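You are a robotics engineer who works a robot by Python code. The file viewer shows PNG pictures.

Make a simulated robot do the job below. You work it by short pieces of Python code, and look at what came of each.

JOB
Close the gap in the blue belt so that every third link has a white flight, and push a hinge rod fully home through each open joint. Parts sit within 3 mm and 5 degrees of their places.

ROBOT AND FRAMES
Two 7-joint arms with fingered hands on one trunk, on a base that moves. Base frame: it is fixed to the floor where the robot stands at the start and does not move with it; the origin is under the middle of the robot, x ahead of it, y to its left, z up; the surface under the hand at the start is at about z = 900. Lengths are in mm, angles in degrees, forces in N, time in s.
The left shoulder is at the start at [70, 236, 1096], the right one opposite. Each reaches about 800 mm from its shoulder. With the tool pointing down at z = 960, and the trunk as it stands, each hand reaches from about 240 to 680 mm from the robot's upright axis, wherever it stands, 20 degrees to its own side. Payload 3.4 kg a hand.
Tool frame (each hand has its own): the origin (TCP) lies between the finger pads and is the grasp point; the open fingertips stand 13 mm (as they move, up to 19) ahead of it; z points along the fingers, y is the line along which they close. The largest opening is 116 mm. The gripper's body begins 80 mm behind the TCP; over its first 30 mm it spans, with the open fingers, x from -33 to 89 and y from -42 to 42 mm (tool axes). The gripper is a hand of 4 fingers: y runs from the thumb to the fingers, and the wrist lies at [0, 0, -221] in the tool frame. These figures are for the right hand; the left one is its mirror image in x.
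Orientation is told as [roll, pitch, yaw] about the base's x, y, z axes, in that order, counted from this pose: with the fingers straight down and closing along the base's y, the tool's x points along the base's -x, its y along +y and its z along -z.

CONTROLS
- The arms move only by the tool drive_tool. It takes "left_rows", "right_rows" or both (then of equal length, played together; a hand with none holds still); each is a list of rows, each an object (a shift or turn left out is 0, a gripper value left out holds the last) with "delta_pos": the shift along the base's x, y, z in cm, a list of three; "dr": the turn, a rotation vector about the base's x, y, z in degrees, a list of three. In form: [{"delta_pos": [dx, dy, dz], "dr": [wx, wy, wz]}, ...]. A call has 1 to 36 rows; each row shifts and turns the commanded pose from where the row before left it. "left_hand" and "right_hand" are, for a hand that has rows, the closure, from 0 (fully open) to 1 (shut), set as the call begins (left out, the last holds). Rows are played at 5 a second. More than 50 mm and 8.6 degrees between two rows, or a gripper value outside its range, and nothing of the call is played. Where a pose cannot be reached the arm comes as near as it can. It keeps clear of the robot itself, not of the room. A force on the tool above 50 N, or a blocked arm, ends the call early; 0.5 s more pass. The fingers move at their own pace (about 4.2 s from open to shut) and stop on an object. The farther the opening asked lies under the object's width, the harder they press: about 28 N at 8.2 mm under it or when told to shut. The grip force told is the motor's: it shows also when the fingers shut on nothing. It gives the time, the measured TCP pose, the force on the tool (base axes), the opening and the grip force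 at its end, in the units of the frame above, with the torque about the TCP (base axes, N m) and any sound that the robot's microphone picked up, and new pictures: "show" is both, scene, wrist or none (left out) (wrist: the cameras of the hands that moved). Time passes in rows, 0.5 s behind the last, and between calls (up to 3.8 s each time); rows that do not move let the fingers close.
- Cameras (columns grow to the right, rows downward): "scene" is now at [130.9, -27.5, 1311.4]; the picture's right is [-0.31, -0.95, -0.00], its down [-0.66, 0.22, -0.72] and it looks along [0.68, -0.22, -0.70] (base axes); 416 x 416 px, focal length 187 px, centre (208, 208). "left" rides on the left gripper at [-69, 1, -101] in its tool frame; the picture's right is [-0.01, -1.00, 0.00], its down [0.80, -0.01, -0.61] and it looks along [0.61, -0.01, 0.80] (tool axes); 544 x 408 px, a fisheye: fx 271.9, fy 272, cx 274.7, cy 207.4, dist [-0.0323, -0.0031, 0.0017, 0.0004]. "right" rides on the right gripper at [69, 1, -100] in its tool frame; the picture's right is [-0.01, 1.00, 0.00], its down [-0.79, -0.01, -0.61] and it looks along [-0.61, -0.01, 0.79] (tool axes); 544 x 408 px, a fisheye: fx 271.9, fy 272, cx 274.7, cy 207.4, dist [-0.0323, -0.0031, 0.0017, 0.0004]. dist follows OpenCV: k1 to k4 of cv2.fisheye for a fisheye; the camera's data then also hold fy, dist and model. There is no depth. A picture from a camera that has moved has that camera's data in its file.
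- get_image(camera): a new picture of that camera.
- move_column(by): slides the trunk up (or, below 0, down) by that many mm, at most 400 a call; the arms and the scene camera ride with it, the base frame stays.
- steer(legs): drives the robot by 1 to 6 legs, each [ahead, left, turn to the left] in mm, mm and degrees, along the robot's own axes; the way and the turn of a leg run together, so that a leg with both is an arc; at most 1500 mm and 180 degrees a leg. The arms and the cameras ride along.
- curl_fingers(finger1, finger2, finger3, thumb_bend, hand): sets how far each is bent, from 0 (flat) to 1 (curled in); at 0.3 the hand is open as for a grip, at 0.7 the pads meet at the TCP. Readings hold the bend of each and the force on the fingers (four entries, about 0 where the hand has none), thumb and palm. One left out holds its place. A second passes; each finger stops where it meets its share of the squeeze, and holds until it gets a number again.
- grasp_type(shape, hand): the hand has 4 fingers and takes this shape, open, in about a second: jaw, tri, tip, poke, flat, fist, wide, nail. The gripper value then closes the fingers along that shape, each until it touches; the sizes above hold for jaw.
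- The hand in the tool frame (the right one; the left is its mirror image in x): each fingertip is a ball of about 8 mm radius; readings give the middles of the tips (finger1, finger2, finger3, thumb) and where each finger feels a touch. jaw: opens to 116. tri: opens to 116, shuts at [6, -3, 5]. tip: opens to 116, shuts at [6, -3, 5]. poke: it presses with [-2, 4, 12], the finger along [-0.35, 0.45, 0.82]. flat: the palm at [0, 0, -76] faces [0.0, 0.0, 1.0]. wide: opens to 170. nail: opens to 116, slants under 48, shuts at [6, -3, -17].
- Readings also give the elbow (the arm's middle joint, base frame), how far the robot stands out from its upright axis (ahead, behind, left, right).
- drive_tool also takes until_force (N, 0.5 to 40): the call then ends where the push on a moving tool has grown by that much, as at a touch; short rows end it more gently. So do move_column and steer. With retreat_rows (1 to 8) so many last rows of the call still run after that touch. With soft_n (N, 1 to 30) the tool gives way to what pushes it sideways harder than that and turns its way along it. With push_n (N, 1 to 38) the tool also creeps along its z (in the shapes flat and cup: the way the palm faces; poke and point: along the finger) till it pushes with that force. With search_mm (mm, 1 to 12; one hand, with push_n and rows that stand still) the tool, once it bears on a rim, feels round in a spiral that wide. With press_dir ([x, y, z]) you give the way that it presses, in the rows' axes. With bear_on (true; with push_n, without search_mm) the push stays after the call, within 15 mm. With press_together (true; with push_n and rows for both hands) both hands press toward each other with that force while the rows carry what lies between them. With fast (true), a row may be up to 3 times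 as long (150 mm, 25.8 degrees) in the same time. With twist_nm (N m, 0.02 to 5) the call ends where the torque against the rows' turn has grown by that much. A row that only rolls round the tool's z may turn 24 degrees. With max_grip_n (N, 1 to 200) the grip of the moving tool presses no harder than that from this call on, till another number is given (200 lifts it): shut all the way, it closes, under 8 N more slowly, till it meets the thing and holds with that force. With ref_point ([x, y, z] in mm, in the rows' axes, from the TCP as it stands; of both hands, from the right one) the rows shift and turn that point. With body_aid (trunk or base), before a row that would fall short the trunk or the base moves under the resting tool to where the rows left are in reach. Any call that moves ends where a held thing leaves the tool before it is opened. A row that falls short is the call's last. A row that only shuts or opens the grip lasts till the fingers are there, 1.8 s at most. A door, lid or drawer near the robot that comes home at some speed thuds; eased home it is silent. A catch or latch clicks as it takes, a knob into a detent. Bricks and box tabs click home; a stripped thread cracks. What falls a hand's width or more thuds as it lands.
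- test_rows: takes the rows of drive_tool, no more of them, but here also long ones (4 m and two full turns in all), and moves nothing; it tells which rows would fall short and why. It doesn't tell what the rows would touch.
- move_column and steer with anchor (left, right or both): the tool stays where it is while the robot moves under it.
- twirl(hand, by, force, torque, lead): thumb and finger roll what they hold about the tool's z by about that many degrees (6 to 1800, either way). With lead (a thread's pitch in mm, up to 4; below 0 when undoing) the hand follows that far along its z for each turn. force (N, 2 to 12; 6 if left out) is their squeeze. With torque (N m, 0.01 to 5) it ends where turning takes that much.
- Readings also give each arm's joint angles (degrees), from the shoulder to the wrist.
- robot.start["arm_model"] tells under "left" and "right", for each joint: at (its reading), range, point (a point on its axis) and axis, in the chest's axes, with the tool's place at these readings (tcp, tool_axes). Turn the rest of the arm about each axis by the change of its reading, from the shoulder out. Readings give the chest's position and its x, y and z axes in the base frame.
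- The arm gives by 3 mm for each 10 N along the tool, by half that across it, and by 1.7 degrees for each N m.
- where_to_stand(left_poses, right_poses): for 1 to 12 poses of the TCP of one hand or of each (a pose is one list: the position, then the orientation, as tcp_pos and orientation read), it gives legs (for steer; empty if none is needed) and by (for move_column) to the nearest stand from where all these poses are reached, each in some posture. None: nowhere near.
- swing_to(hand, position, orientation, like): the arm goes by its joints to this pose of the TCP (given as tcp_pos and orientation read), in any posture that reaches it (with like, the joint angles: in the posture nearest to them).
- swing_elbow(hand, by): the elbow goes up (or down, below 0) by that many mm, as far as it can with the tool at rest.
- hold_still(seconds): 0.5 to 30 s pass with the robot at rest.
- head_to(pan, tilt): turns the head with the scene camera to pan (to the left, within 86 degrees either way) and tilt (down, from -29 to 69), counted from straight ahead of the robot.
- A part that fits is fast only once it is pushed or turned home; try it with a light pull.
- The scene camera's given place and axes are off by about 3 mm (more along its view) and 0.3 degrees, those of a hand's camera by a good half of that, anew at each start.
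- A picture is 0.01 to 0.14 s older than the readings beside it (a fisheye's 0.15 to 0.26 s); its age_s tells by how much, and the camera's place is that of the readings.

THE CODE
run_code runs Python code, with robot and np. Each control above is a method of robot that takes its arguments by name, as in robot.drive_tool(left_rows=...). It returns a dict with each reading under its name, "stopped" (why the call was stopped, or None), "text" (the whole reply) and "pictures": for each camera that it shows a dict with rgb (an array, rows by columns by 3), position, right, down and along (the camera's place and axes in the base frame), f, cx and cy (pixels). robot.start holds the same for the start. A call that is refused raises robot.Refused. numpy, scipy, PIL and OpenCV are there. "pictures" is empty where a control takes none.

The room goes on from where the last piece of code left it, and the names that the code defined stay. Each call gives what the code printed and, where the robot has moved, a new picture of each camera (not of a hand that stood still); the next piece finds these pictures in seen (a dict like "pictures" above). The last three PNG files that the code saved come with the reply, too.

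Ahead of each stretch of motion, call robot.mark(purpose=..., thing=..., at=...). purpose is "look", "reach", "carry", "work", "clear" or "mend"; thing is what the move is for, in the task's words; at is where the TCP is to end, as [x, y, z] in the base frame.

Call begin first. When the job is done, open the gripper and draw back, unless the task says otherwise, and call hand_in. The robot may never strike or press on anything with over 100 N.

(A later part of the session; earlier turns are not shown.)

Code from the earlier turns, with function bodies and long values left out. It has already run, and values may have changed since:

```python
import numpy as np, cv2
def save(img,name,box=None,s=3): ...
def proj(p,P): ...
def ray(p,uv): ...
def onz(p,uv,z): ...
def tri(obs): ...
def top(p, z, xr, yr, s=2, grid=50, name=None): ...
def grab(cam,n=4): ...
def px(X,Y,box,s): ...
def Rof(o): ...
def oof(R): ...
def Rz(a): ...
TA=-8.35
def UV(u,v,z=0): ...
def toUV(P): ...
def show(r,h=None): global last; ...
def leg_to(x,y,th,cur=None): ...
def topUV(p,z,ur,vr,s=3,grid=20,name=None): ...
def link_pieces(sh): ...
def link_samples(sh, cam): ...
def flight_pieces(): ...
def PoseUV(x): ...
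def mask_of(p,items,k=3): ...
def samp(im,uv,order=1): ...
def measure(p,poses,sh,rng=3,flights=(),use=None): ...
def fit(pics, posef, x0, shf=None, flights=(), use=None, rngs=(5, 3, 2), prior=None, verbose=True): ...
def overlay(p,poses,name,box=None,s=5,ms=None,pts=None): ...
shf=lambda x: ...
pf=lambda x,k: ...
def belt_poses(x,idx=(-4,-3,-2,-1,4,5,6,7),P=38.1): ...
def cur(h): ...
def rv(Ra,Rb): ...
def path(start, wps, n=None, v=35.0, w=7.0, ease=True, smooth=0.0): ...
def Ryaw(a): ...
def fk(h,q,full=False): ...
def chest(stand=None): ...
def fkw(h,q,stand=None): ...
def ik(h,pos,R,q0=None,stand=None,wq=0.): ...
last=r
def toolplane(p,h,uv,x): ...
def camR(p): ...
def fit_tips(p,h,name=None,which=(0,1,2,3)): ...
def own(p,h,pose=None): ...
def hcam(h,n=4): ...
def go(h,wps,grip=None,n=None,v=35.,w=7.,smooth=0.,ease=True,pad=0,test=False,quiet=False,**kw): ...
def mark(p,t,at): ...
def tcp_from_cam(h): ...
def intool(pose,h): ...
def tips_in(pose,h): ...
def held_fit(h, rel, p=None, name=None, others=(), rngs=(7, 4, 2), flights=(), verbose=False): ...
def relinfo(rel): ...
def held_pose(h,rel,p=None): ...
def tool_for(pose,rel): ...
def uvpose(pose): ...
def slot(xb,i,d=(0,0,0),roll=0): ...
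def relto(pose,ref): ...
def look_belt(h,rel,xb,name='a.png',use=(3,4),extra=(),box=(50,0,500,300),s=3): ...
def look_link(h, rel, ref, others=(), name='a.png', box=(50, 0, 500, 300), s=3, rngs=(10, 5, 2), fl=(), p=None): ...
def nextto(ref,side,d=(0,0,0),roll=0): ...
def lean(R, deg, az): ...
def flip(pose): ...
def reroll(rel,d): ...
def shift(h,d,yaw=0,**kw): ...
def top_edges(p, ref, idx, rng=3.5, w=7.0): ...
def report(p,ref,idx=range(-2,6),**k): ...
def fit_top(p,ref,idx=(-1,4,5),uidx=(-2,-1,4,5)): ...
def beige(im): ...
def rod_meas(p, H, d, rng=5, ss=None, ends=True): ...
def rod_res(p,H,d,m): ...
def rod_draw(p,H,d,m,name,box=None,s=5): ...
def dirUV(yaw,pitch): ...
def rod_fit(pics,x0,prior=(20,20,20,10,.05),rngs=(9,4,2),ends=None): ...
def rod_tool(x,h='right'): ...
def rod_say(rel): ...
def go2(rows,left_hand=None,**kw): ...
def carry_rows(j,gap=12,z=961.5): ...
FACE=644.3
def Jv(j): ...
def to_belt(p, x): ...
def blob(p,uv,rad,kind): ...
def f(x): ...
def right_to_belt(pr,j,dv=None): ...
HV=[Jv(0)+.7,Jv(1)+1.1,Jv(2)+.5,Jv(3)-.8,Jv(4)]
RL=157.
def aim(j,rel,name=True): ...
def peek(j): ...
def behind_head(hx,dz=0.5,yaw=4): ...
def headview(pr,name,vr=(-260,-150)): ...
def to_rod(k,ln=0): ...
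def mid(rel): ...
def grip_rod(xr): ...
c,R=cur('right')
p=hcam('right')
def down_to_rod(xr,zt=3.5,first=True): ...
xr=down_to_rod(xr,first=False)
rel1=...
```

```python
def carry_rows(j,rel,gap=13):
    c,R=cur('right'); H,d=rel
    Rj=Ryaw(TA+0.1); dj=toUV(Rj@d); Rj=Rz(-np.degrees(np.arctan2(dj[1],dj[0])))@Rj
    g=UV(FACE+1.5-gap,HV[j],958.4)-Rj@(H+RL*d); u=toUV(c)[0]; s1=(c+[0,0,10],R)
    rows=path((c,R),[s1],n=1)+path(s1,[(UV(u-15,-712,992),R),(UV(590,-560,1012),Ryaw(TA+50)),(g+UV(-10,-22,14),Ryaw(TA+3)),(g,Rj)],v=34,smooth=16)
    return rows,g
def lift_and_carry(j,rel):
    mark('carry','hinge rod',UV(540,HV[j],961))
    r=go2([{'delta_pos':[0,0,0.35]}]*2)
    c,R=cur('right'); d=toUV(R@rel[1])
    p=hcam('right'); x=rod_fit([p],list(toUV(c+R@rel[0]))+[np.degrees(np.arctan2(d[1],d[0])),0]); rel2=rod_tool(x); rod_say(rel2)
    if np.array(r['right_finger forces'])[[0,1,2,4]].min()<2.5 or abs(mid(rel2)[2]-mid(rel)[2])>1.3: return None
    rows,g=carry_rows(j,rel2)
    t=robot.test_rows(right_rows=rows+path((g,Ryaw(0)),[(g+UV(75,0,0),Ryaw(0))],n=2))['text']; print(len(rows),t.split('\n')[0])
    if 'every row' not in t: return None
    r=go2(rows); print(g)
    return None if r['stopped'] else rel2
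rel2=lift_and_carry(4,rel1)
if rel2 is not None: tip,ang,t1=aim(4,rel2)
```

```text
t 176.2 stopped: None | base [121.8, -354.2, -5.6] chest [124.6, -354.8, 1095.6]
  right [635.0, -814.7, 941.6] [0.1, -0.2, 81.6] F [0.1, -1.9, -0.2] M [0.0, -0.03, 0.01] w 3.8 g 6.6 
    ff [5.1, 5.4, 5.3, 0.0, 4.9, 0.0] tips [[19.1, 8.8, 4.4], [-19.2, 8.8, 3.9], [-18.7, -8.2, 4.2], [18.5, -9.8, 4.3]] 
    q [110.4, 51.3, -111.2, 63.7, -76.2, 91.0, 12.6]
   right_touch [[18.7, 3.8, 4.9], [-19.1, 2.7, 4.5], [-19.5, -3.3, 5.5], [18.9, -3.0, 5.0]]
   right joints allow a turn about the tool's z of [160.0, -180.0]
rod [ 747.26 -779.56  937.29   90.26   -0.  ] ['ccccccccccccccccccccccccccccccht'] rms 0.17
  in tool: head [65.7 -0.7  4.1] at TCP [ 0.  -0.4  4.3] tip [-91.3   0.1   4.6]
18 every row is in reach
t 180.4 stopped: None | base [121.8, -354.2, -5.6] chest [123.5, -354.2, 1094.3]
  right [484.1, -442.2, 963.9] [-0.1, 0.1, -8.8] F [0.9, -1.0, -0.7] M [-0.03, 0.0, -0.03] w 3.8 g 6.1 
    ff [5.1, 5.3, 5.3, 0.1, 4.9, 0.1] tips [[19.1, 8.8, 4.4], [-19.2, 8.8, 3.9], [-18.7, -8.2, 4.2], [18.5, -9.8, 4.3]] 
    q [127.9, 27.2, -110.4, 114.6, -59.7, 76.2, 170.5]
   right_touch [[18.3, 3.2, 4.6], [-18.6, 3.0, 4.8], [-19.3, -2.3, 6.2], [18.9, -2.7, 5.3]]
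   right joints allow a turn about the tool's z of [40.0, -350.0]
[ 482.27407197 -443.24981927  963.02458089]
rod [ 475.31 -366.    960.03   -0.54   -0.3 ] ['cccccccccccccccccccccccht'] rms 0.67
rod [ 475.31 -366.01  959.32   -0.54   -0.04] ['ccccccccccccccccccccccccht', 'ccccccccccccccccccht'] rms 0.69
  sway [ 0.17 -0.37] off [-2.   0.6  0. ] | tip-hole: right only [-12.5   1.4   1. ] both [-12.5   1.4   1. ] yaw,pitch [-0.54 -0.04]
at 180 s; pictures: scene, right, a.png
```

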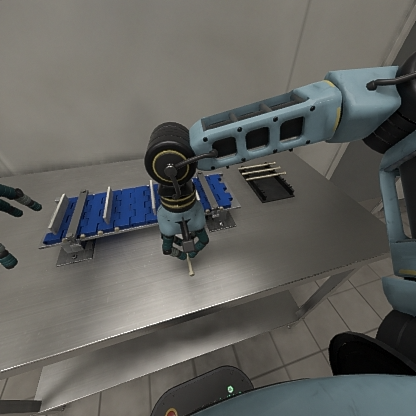

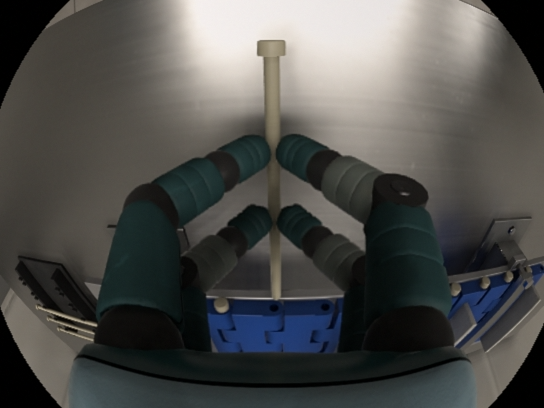

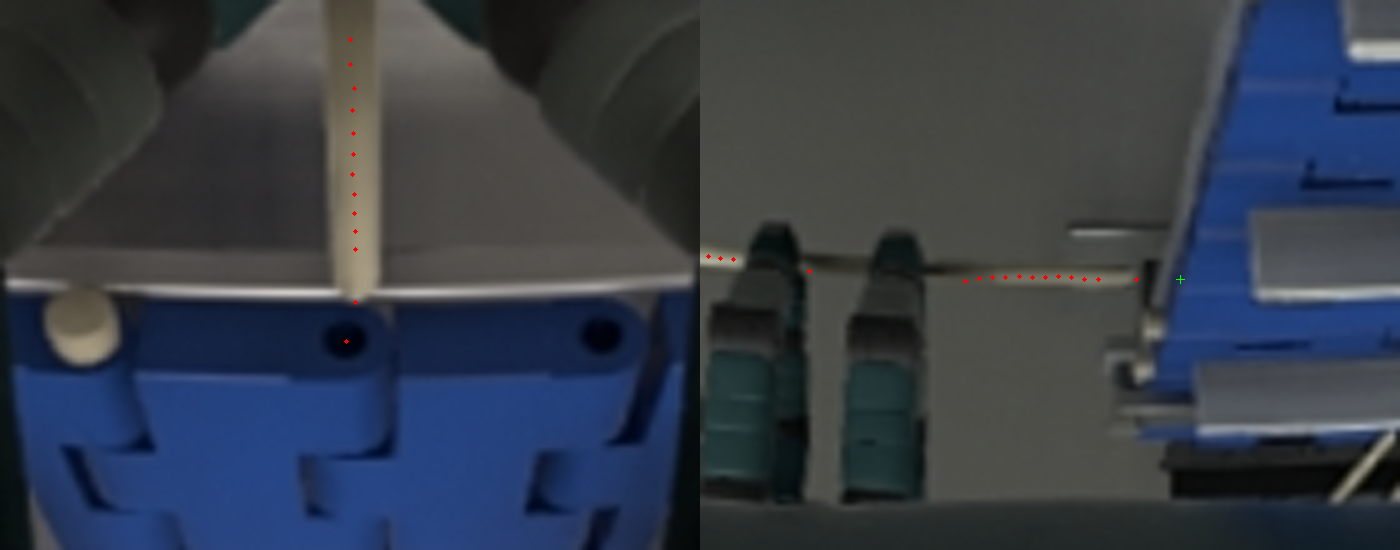

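```python
def line_up(j,rel,tip,ang,gap=7.5):
    c,R=cur('right'); tt=rel[0]+RL*rel[1]; Rn=Rz(0.1-ang[0])@R
    cn=c+R@tt+UV(-gap-tip[0],-tip[1],-tip[2])-Rn@tt
    go('right',[(cn,Rn)],n=2,until_force=3)
    return aim(j,rel)
def insert(j,rel,tip,dv=0.):
    c,R=cur('right'); depth=-(rel[0]+RL*rel[1])[0]-34
    s1=(c+UV(3.5,-tip[1]*.8,-tip[2]*.8),R); e=c+UV(depth-tip[0],-tip[1]*.8+dv,-tip[2]*.8+0.2)
    mark('work','hinge rod',e)
    r=go2(path((c,R),[s1],n=1)+path(s1,[(e,R)],v=4.9,ease=False),until_force=3.5); print('moved',toUV(cur('right')[0]-c).round(1),'of',round(depth-tip[0],1))
    return peek(j)
tip,ang,t1=line_up(4,rel2,tip,ang)
if max(abs(tip[1]),abs(tip[2]))<1.8: pr=insert(4,rel2,tip)
```

```text
t 181.7 stopped: None | base [121.8, -354.2, -5.6] chest [123.6, -354.2, 1094.3]
  right [488.4, -445.6, 963.1] [-0.1, 0.0, -8.1] F [-1.1, -0.2, -0.2] M [0.02, 0.0, -0.01] w 3.8 g 5.9 
    ff [5.1, 5.3, 5.2, 0.0, 4.9, 0.0] tips [[19.1, 8.8, 4.4], [-19.2, 8.8, 3.9], [-18.7, -8.2, 4.2], [18.5, -9.8, 4.3]] 
    q [127.5, 27.7, -110.7, 114.0, -60.1, 76.4, 168.9]
   right_touch [[18.3, 2.8, 5.0], [-19.1, 2.5, 5.4], [-18.5, -2.9, 5.9], [19.2, -2.6, 5.1]]
   right joints allow a turn about the tool's z of [40.0, -350.0]
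rod [ 480.42 -369.94  959.02    0.26   -0.2 ] ['cccccccccccccccccccccht'] rms 0.54
rod [ 480.46 -369.99  957.86    0.29    0.2 ] ['cccccccccccccccccccccht', 'cccccccccccccccccht'] rms 1.26
  sway [ 0.37 -0.77] off [-1.7  0.5  0. ] | tip-hole: right only [-7.4 -0.3  0.3] both [-7.3 -0.3  0.2] yaw,pitch [0.29 0.2 ]
t 185.1 stopped: None | base [121.8, -354.2, -5.6] chest [123.8, -354.1, 1094.3]
  right [552.1, -455.4, 962.0] [-0.1, 0.0, -8.1] F [0.2, 0.4, 1.0] M [0.01, -0.03, 0.03] w 4.8 g 6.3 
    ff [4.4, 5.5, 5.6, 0.0, 4.3, 0.1] tips [[19.2, 7.6, 4.2], [-18.6, 7.5, 3.5], [-18.7, -8.2, 4.2], [18.5, -9.8, 4.3]] 
    q [122.9, 24.2, -111.9, 99.5, -61.4, 79.2, 159.0]
   right_touch [[19.0, 2.6, 5.4], [-18.8, 3.8, 4.6], [-20.2, -3.6, 5.5], [18.6, -3.2, 4.9]]
   right joints allow a turn about the tool's z of [40.0, -330.0]
moved [64.4 -0.4 -1.1] of 64.6
at 185 s; pictures: scene, right, a.png, b.png
```

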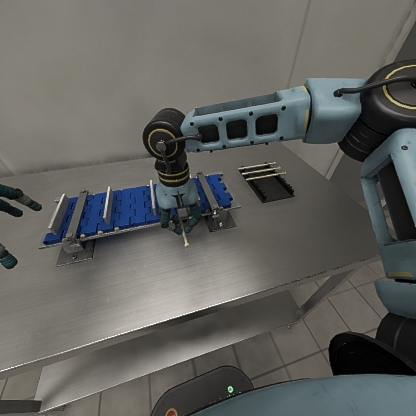

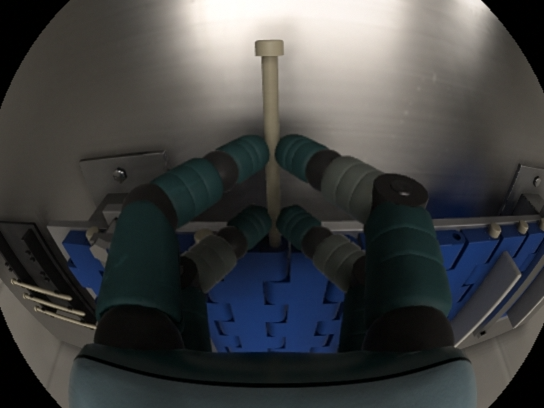

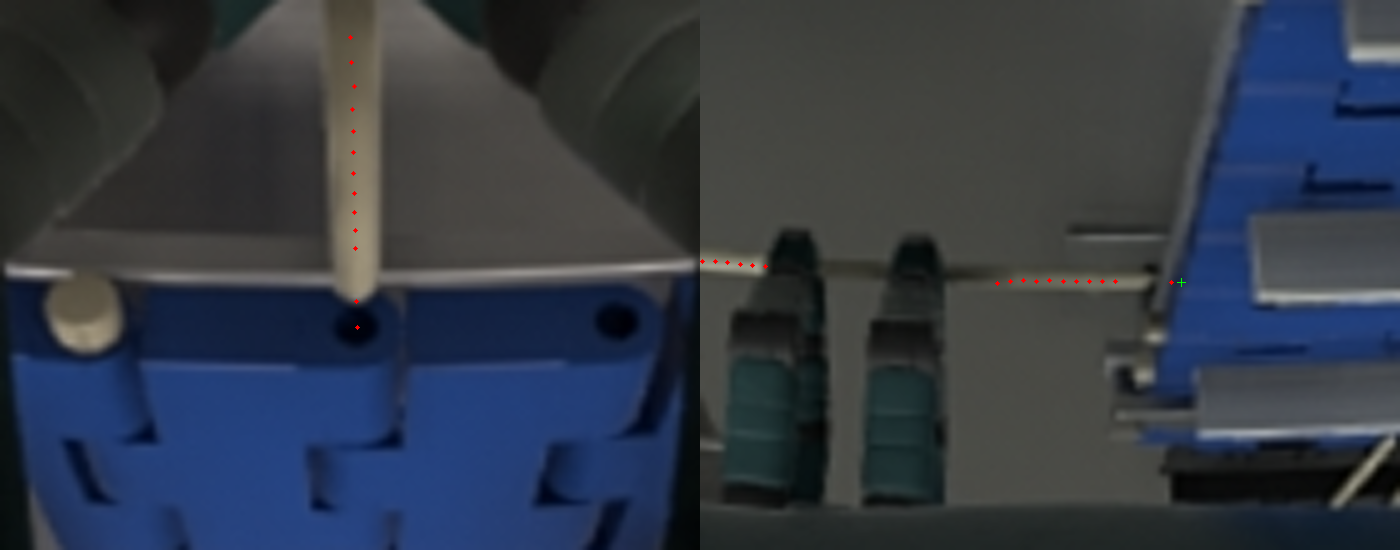

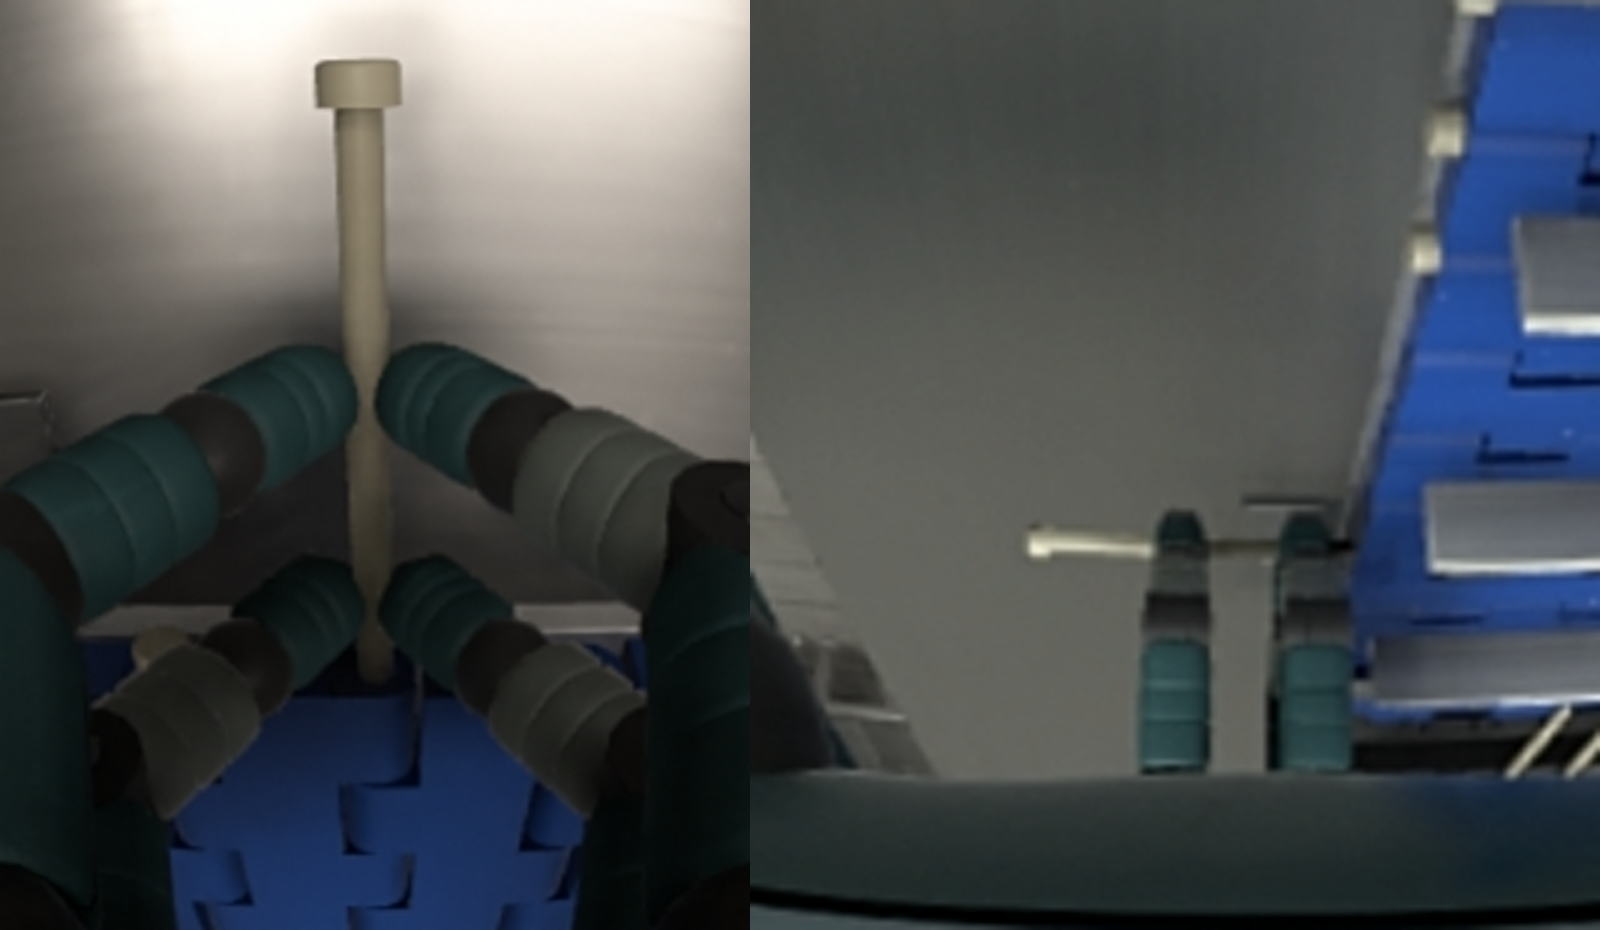

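```python
def push_home(j,rel,yaw=3):
    m=mid(rel); depth=-(rel[0]+RL*rel[1])[0]-34
    if not behind_head(rel[0][0],dz=1.4-m[2],yaw=yaw): return
    pr=hcam('right'); c,R=cur('right')
    x=rod_fit([pr],list(toUV(c+R@np.array([-32,0,2.5])))+[0,0],prior=(.05,20,.05,10,.05),rngs=(8,4,2),ends=[False])
    fp=toUV(c+R@np.array([-19,-0.6,2.4])); v0=x[1]-fp[1]; v1=v0+95*np.tan(np.radians(x[3])); print('head offset %.1f, at the belt %.1f'%(v0,v1))
    save(pr['rgb'],'c.png',(200,190,350,345),5)
    if len(rod_fit.ms[0])<12 or abs(v0)>4: return
    s1=(c+UV(1.5,v0*.7,0),R); L=5+RL-6-depth+7; e=c+UV(L,v1*.7+19*np.sin(np.radians(yaw)),0.5)
    mark('work','hinge rod',e)
    rows=[{}]*3+path((c,R),[s1],n=1)+path(s1,[(e-UV(7,0,0),Ryaw(TA+0.3))],v=4.9,ease=False)+[{'delta_pos':(UV(1.75,0,0)/10).tolist()}]*4
    r=go2(rows,right_hand=1.0,max_grip_n=200,until_force=10); print('moved',toUV(cur('right')[0]-c).round(1),'TCP U',toUV(cur('right')[0])[0].round(1))
    pr=peek(j); headview(pr,'a.png',(int(HV[j])-55,int(HV[j])+55))
push_home(4,rel2)
```

```text
every row is in reach
t 188.2 stopped: None | base [121.8, -354.2, -5.6] chest [123.5, -354.2, 1094.0]
  right [455.8, -442.9, 959.5] [0.2, -0.2, -5.2] F [1.1, 0.5, 0.1] M [0.0, 0.0, -0.02] w 19.9 g 0.1 
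    ff [0.0, 0.0, 0.0, 0.0, 0.1, 0.0] tips [[18.3, 17.6, 3.6], [-18.9, 17.4, 3.4], [-19.1, -17.2, 4.7], [19.4, -16.6, 4.6]] 
    q [129.3, 29.1, -109.8, 121.0, -59.9, 74.6, 171.2]
   right joints allow a turn about the tool's z of [40.0, -350.0]
rod [ 547.25 -371.7   957.11    0.92    0.  ] ['ccccccccccccccccccccccc'] rms 0.14
head offset -0.1, at the belt 1.4
t 195.4 stopped: stopped in row 28 (right hand): the force on the tool changed by as much as was asked; the commanded pose now lies on the row's line, as far along as the tool got | base [121.8, -354.2, -5.6] chest [123.5, -353.6, 1095.2]
  right [555.2, -455.7, 958.8] [-0.4, 0.5, -7.5] F [-4.7, 0.2, 0.8] M [0.01, -0.01, 0.01] w 0.0 g 2.5 
    ff [0.0, 3.9, 4.9, 0.0, 0.1, 0.1] tips [[19.8, 6.8, 3.8], [-18.2, 8.2, 4.5], [-18.4, -4.5, 4.3], [19.0, -5.8, 4.0]] 
    q [122.3, 23.4, -112.2, 98.1, -61.3, 79.5, 157.7]
   right_touch [None, [-22.1, 4.0, 4.5], [-21.9, -2.2, 5.2], None]
   right joints allow a turn about the tool's z of [40.0, -330.0]
   stopped in row 28 (right hand) the force on the tool changed by as much as was asked; the commanded pose now lies on the row's line, as far along as the tool got
moved [100.2   1.8  -0.7] TCP U 615.5
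at 195 s; pictures: scene, right, c.png, b.png, a.png
```

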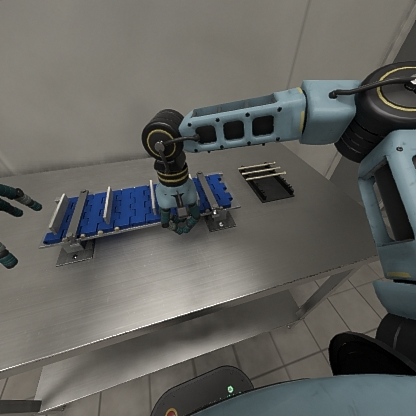

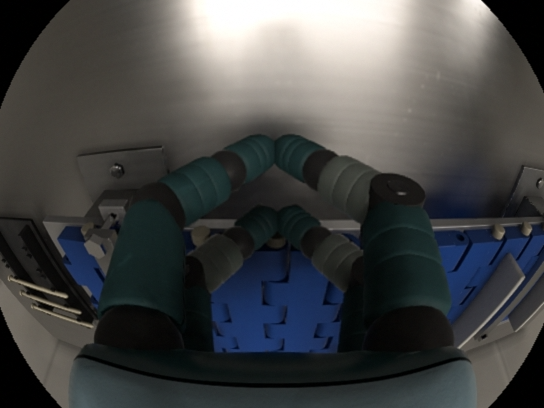

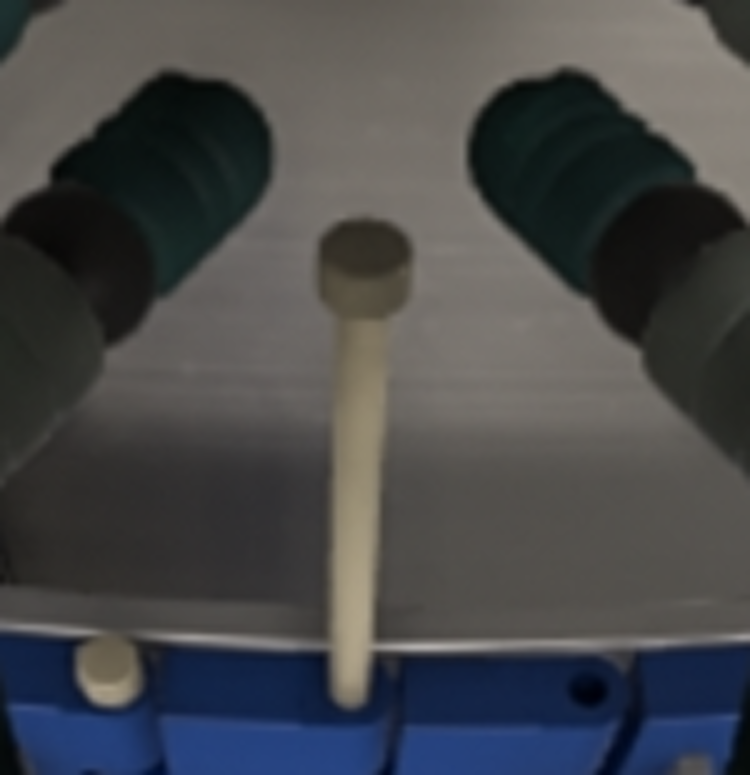

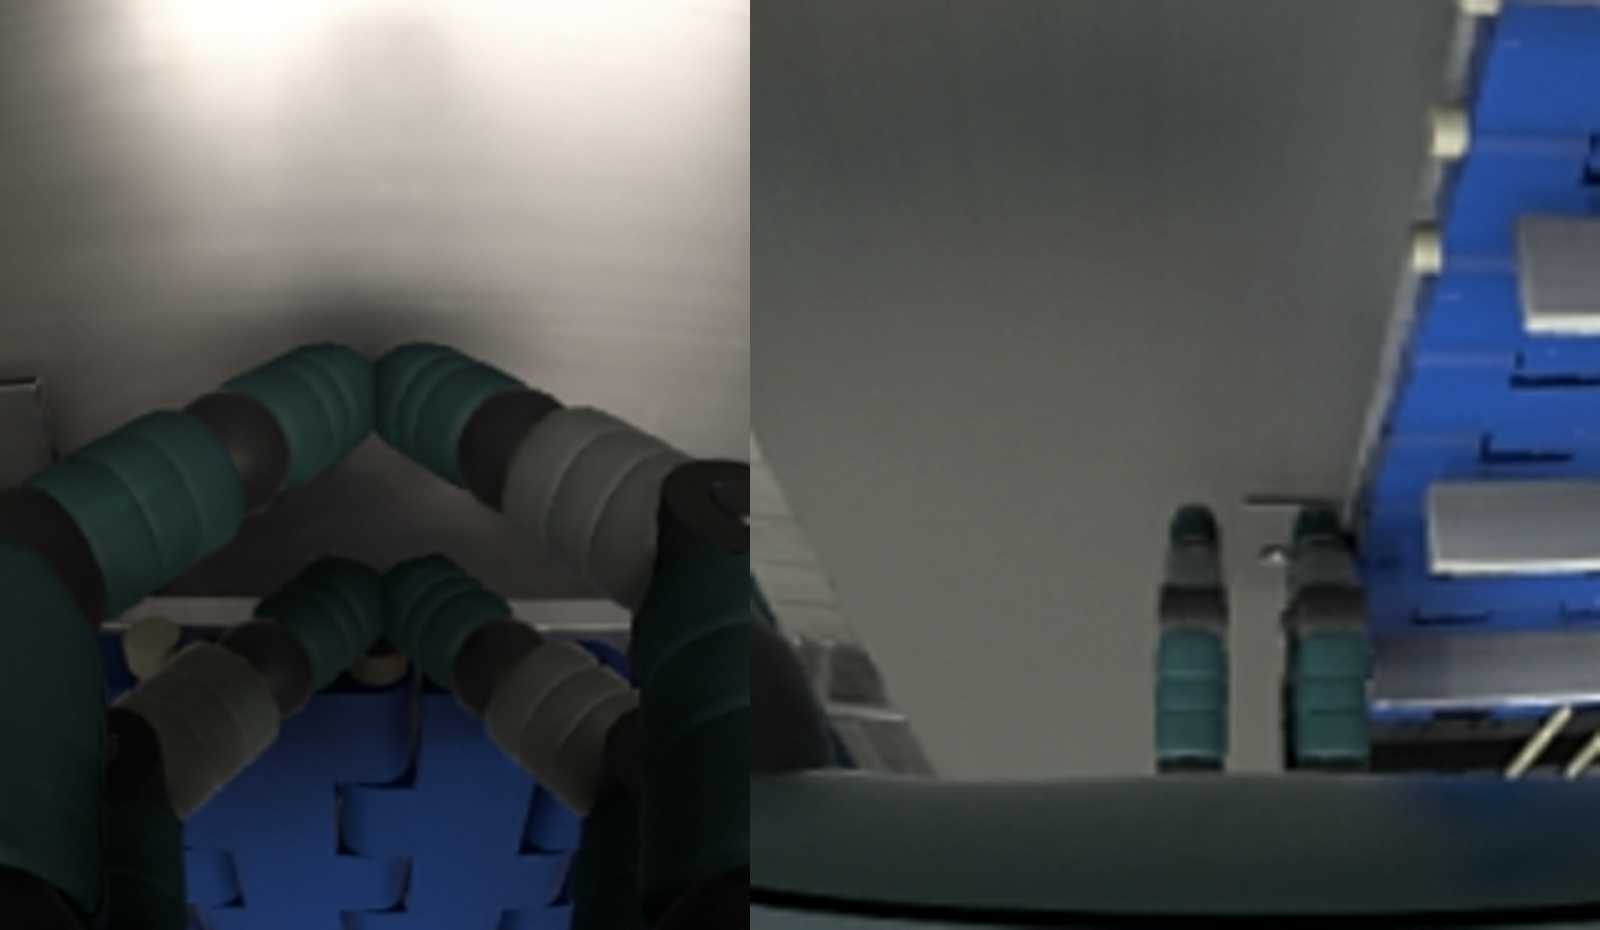

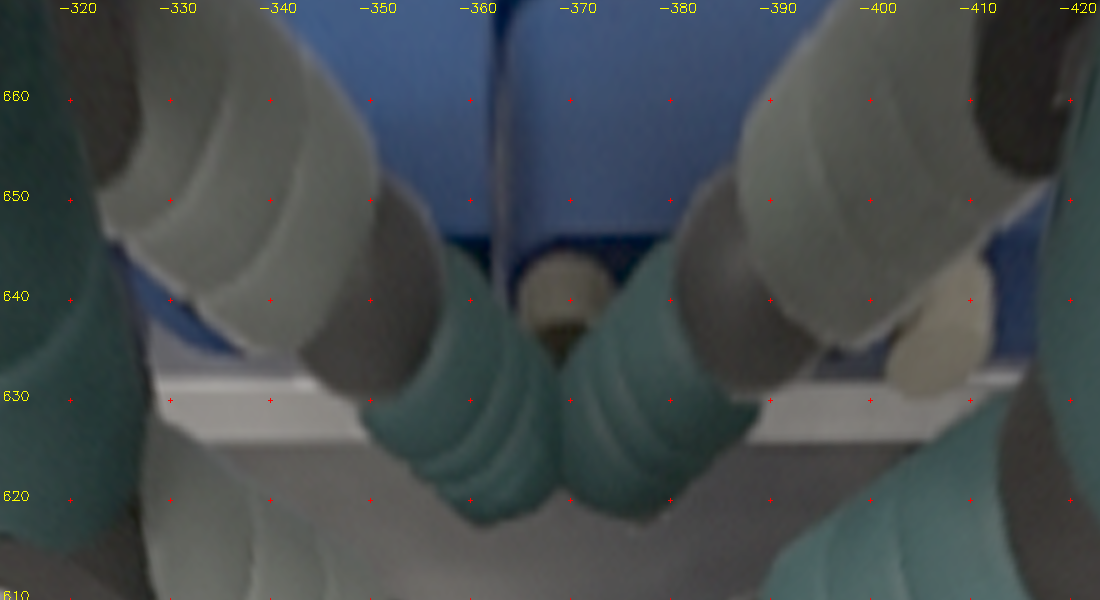

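```python
rel1=None
xr=to_rod(2,4)
if xr is not None: xr=down_to_rod(xr,3.2)
if xr is not None: rel1=grip_rod(xr); print(rel1)
```

```text
19 every row is in reach
t 200.1 stopped: None | base [121.8, -354.2, -5.6] chest [124.1, -354.4, 1094.7]
  right [673.5, -821.5, 951.7] [-3.7, -0.3, 81.5] F [0.6, -0.1, -0.8] M [-0.03, 0.02, 0.0] w 15.5 g 0.1 
    ff [0.0, 0.1, 0.1, 0.0, 0.0, 0.0] tips [[19.0, 15.7, 3.7], [-19.2, 16.1, 5.1], [-19.0, -16.4, 5.0], [18.4, -16.3, 4.8]] 
    q [107.3, 45.3, -107.5, 52.5, -77.8, 89.5, 8.4]
   right joints allow a turn about the tool's z of [160.0, -180.0]
rod [ 784.3  -779.36  931.4    89.99    0.  ] ['ccccccccccccccccccccccccccccccccccht'] rms 0.30
  in tool: head [64.5  2.5 19.8] at TCP [ 0.   2.7 20.2] tip [-92.5   2.9  20.6]
t 201.6 stopped: None | base [121.8, -354.2, -5.6] chest [124.0, -354.4, 1095.2]
  right [671.1, -818.6, 934.2] [-3.7, -0.2, 81.5] F [-0.2, 0.0, 0.5] M [0.03, -0.03, -0.02] w 15.5 g 0.1 
    ff [0.0, 0.0, 0.0, 0.0, 0.1, 0.0] tips [[19.0, 15.7, 3.7], [-19.2, 16.1, 5.1], [-19.0, -16.4, 5.0], [18.4, -16.3, 4.8]] 
    q [107.3, 46.1, -110.6, 55.0, -76.2, 86.6, 9.4]
   right joints allow a turn about the tool's z of [160.0, -180.0]
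rod [ 783.35 -778.48  929.2    90.09   -0.  ] ['ccccccccccccccccccccccccccccccccccht'] rms 0.27
  in tool: head [66.  -0.3  4.8] at TCP [ 0.  -0.1  5. ] tip [-91.    0.3   5.3]
t 202.2 stopped: None | base [121.8, -354.2, -5.6] chest [124.1, -354.4, 1095.2]
  right [671.0, -820.4, 933.2] [-3.7, -0.3, 81.5] F [0.4, 0.7, -0.7] M [0.01, 0.01, -0.01] w 15.5 g 0.0 
    ff [0.1, 0.0, 0.1, 0.1, 0.1, 0.0] tips [[19.0, 15.7, 3.7], [-19.2, 16.1, 5.1], [-19.0, -16.4, 5.0], [18.4, -16.3, 4.8]] 
    q [107.1, 46.2, -110.6, 54.9, -76.3, 86.4, 9.3]
   right joints allow a turn about the tool's z of [160.0, -180.0]
rod [ 783.56 -780.32  930.21   90.15   -0.  ] ['ccccccccccccccccccccccccccccccccccht'] rms 0.25
  in tool: head [66.1 -0.5  2.7] at TCP [ 0.  -0.2  3. ] tip [-90.9   0.3   3.5]
t 203.9 stopped: None | base [121.8, -354.2, -5.6] chest [124.2, -354.4, 1095.2]
  right [671.1, -820.4, 932.9] [-3.7, -0.3, 81.5] F [1.3, -0.8, 0.6] M [0.02, -0.01, 0.05] w 2.3 g 5.9 
    ff [5.1, 5.5, 5.2, 0.0, 5.9, 0.1] tips [[18.7, 8.9, 4.2], [-19.4, 9.4, 5.1], [-19.8, -8.3, 5.3], [19.3, -8.0, 4.3]] 
    q [107.1, 46.2, -110.6, 54.9, -76.3, 86.4, 9.3]
   left_mean force [0.26, 0.21, -0.03]
   right_mean force [0.21, 0.0, 0.21]
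   right_touch [[18.3, 4.3, 2.8], [-18.7, 3.0, 3.0], [-19.0, -3.5, 3.3], [19.0, -2.3, 2.5]]
   right joints allow a turn about the tool's z of [160.0, -180.0]
rod [ 782.6  -780.12  931.91   89.51    0.  ] ['cccccccccccccccccccccccccccccccccht'] rms 0.25
  in tool: head [65.9  0.4  0.6] at TCP [0. 0. 1.] tip [-91.1  -0.5   1.5]
(array([65.87431097,  0.39338693,  0.62433454]), array([-0.99996892, -0.00554415,  0.00560499]))
at 204 s; pictures: scene, right, a.png
```

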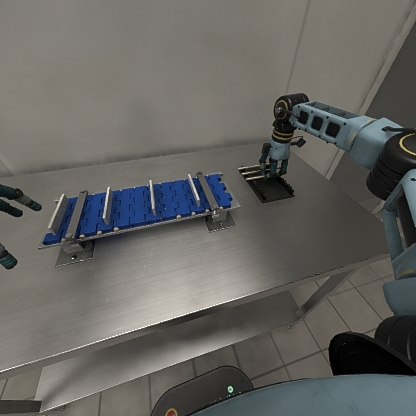

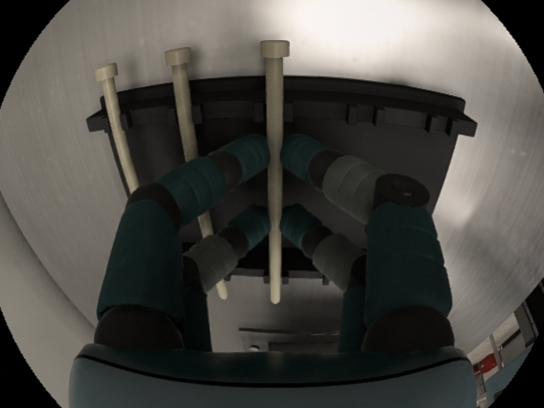

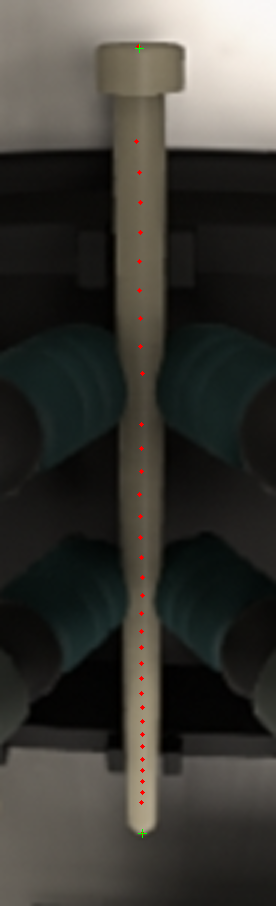

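```python
rel2=lift_and_carry(1,rel1)
if rel2 is not None: tip,ang,t1=aim(1,rel2)
```

```text
t 204.8 stopped: None | base [121.8, -354.2, -5.6] chest [124.0, -354.3, 1095.2]
  right [672.2, -819.8, 940.6] [-3.7, -0.3, 81.5] F [-0.4, 0.8, 0.1] M [-0.02, -0.01, -0.02] w 2.9 g 6.0 
    ff [5.3, 5.3, 5.3, 0.0, 5.4, 0.0] tips [[18.7, 8.9, 4.2], [-19.4, 9.4, 5.1], [-18.2, -7.6, 4.3], [19.3, -8.0, 4.3]] 
    q [107.7, 45.9, -110.3, 54.4, -76.2, 87.3, 9.2]
   right_touch [[19.2, 4.0, 3.1], [-19.4, 2.7, 2.7], [-19.4, -2.9, 3.1], [19.5, -1.7, 2.6]]
   right joints allow a turn about the tool's z of [160.0, -180.0]
rod [ 783.34 -779.29  939.17   89.29   -0.  ] ['cccccccccccccccccccccccccccccccccht'] rms 0.17
  in tool: head [65.8  0.7  1. ] at TCP [0.  0.1 1.4] tip [-91.2  -0.8   2. ]
21 every row is in reach
t 210.2 stopped: None | base [121.8, -354.2, -5.6] chest [125.0, -353.2, 1094.4]
  right [496.4, -329.2, 958.4] [0.0, -0.1, -7.5] F [-0.1, -0.1, -0.2] M [0.01, 0.0, -0.05] w 3.0 g 5.7 
    ff [5.1, 5.9, 5.4, 0.1, 5.2, 0.1] tips [[18.7, 8.9, 4.2], [-19.2, 9.3, 3.6], [-18.8, -8.4, 5.2], [19.3, -8.0, 4.3]] 
    q [125.5, 3.8, -108.1, 95.7, -55.0, 74.2, 172.8]
   right_touch [[18.4, 3.6, 2.8], [-18.8, 2.4, 3.4], [-19.4, -3.1, 2.5], [18.9, -1.8, 2.6]]
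   right joints allow a turn about the tool's z of [30.0, -350.0]
[ 499.0479079  -329.52315816  960.364995  ]
rod [ 471.54 -251.35  959.78   -0.02   -0.24] ['ccccccccccccccccccccccccht'] rms 0.50
rod [ 471.61 -251.37  956.65    0.02    0.34] ['cccccccccccccccccccccccht', 'ccccccccccccccccccht'] rms 1.45
  sway [ 0.36 -0.36] off [-1.4  2.2  0. ] | tip-hole: right only [-16.3   2.1   0.9] both [-16.2   2.2  -0.6] yaw,pitch [0.02 0.34]
at 210 s; pictures: scene, right, a.png
```

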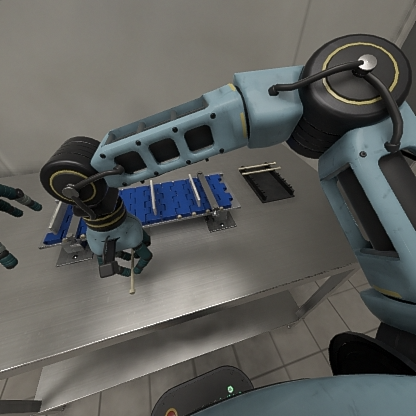

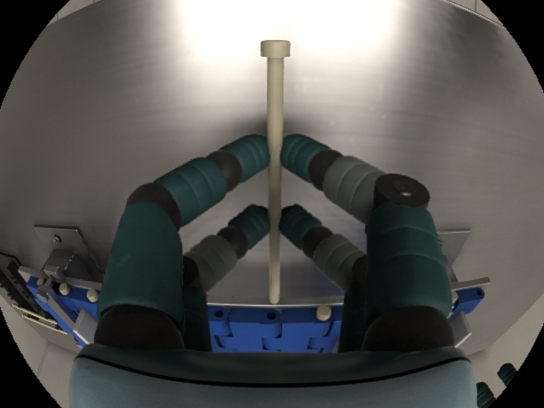

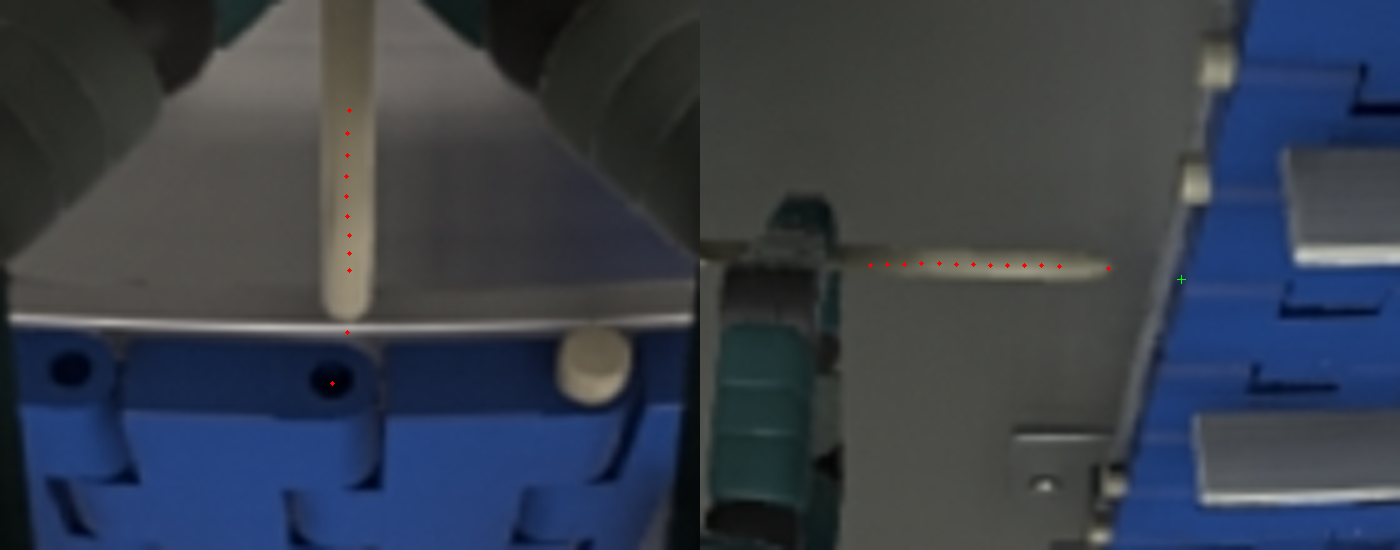

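```python
tip[2]=-0.9
tip,ang,t1=line_up(1,rel2,tip,ang)
if max(abs(tip[1]),abs(tip[2]))<1.8: pr=insert(1,rel2,tip)
```

```text
t 211.1 stopped: None | base [121.8, -354.2, -5.6] chest [125.1, -353.2, 1094.4]
  right [504.6, -333.3, 958.9] [-0.1, 0.0, -7.5] F [-0.2, -0.4, -0.1] M [0.01, 0.01, 0.01] w 1.7 g 6.3 
    ff [5.0, 5.7, 5.9, 0.0, 4.4, 0.1] tips [[18.5, 8.1, 4.4], [-19.2, 9.3, 3.6], [-19.0, -8.6, 4.4], [19.5, -9.4, 4.8]] 
    q [125.1, 4.2, -108.5, 94.6, -55.1, 74.7, 171.4]
   right_touch [[17.4, 2.2, 3.1], [-18.6, 2.8, 2.3], [-18.0, -3.6, 2.4], [19.1, -2.3, 3.2]]
   right joints allow a turn about the tool's z of [30.0, -350.0]
rod [ 480.19 -256.71  959.61    1.49   -0.33] ['cccccccccccccccccccccccccht'] rms 0.64
rod [ 480.29 -256.89  956.86    1.58    0.64] ['cccccccccccccccccccccccht', 'cccccccccccccccccccccht'] rms 1.70
  sway [ 0.31 -0.57] off [-1.6  1.7  0. ] | tip-hole: right only [-7.7  0.9  0.5] both [-7.6  0.9  0.4] yaw,pitch [1.58 0.64]
t 214.4 stopped: None | base [121.8, -354.2, -5.6] chest [125.3, -353.2, 1094.4]
  right [569.2, -343.4, 960.3] [-0.1, 0.0, -7.6] F [-0.9, 0.8, 0.0] M [0.0, 0.02, 0.0] w 3.5 g 6.2 
    ff [5.3, 5.6, 5.6, 0.0, 5.2, 0.1] tips [[18.7, 8.3, 4.1], [-19.2, 9.3, 3.6], [-19.0, -8.6, 4.4], [19.9, -7.6, 4.1]] 
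    q [120.3, 1.6, -110.6, 79.5, -56.1, 78.8, 160.7]
   right_touch [[19.3, 3.3, 3.1], [-19.5, 3.0, 3.0], [-19.2, -3.8, 2.3], [19.1, -2.7, 2.4]]
   right joints allow a turn about the tool's z of [30.0, -340.0]
moved [65.4 -0.6  1.4] of 64.8
at 214 s; pictures: scene, right, a.png, b.png
```

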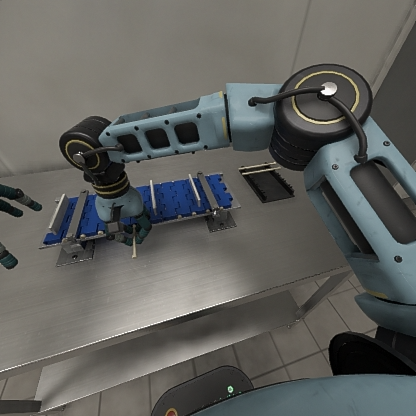

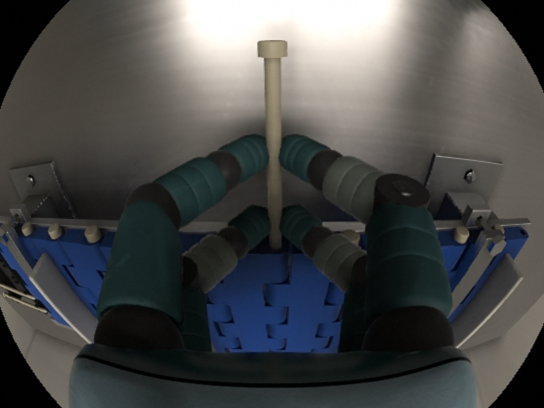

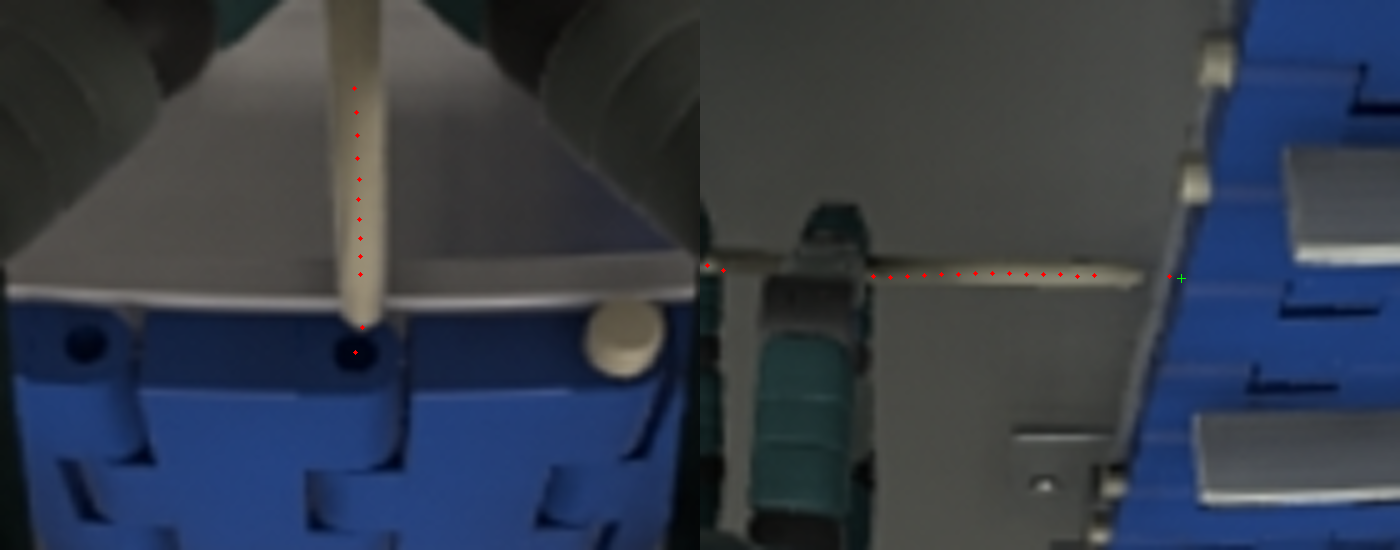

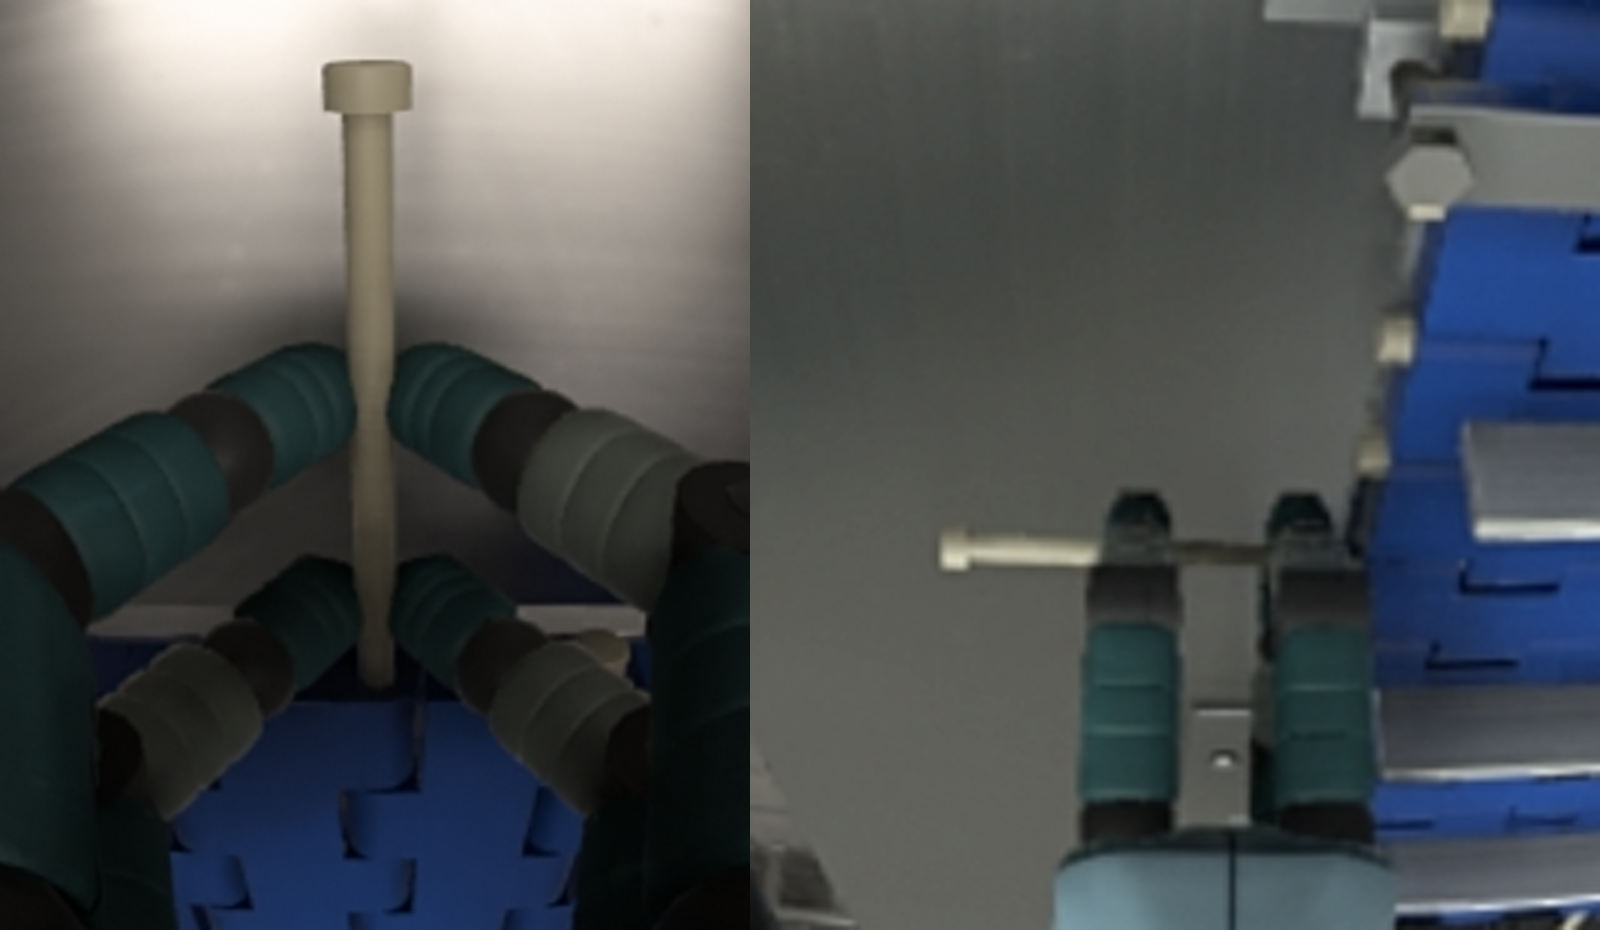

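```python
push_home(1,rel2)
```

```text
every row is in reach
t 217.6 stopped: None | base [121.8, -354.2, -5.6] chest [125.0, -353.2, 1094.0]
  right [472.1, -330.6, 959.2] [0.1, 0.1, -4.6] F [0.0, -0.2, -0.1] M [0.03, 0.01, -0.03] w 19.1 g 0.0 
    ff [0.0, 0.0, 0.1, 0.0, 0.0, 0.0] tips [[19.1, 17.3, 5.1], [-18.8, 17.3, 5.4], [-19.1, -17.2, 3.5], [18.6, -18.9, 4.4]] 
    q [128.1, 5.1, -107.9, 101.2, -53.5, 72.1, 172.7]
   right joints allow a turn about the tool's z of [30.0, -350.0]
rod [ 547.03 -257.99  956.64    1.27    0.  ] ['cccccccccccccccccccccccc'] rms 0.28
head offset -0.1, at the belt 2.0
t 224.6 stopped: stopped in row 28 (right hand): the force on the tool changed by as much as was asked; the commanded pose now lies on the row's line, as far along as the tool got | base [121.8, -354.2, -5.6] chest [123.6, -352.3, 1094.1]
  right [571.7, -343.3, 958.6] [-0.5, 0.2, -7.7] F [-5.8, 1.2, 0.3] M [-0.04, -0.03, 0.06] w 1.0 g 2.8 
    ff [0.0, 5.8, 0.0, 0.1, 0.1, 0.0] tips [[19.8, 5.1, 3.7], [-19.0, 6.2, 4.1], [-19.9, -8.3, 4.4], [19.2, -6.6, 4.2]] 
    q [120.9, 0.5, -111.9, 78.1, -54.6, 78.6, 159.6]
   right_touch [None, [-23.6, 3.9, 3.7], None, None]
   right joints allow a turn about the tool's z of [30.0, -330.0]
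   stopped in row 28 (right hand) the force on the tool changed by as much as was asked; the commanded pose now lies on the row's line, as far along as the tool got
moved [100.4   1.9  -0.6] TCP U 615.5
at 225 s; pictures: scene, c.png, b.png, a.png
```

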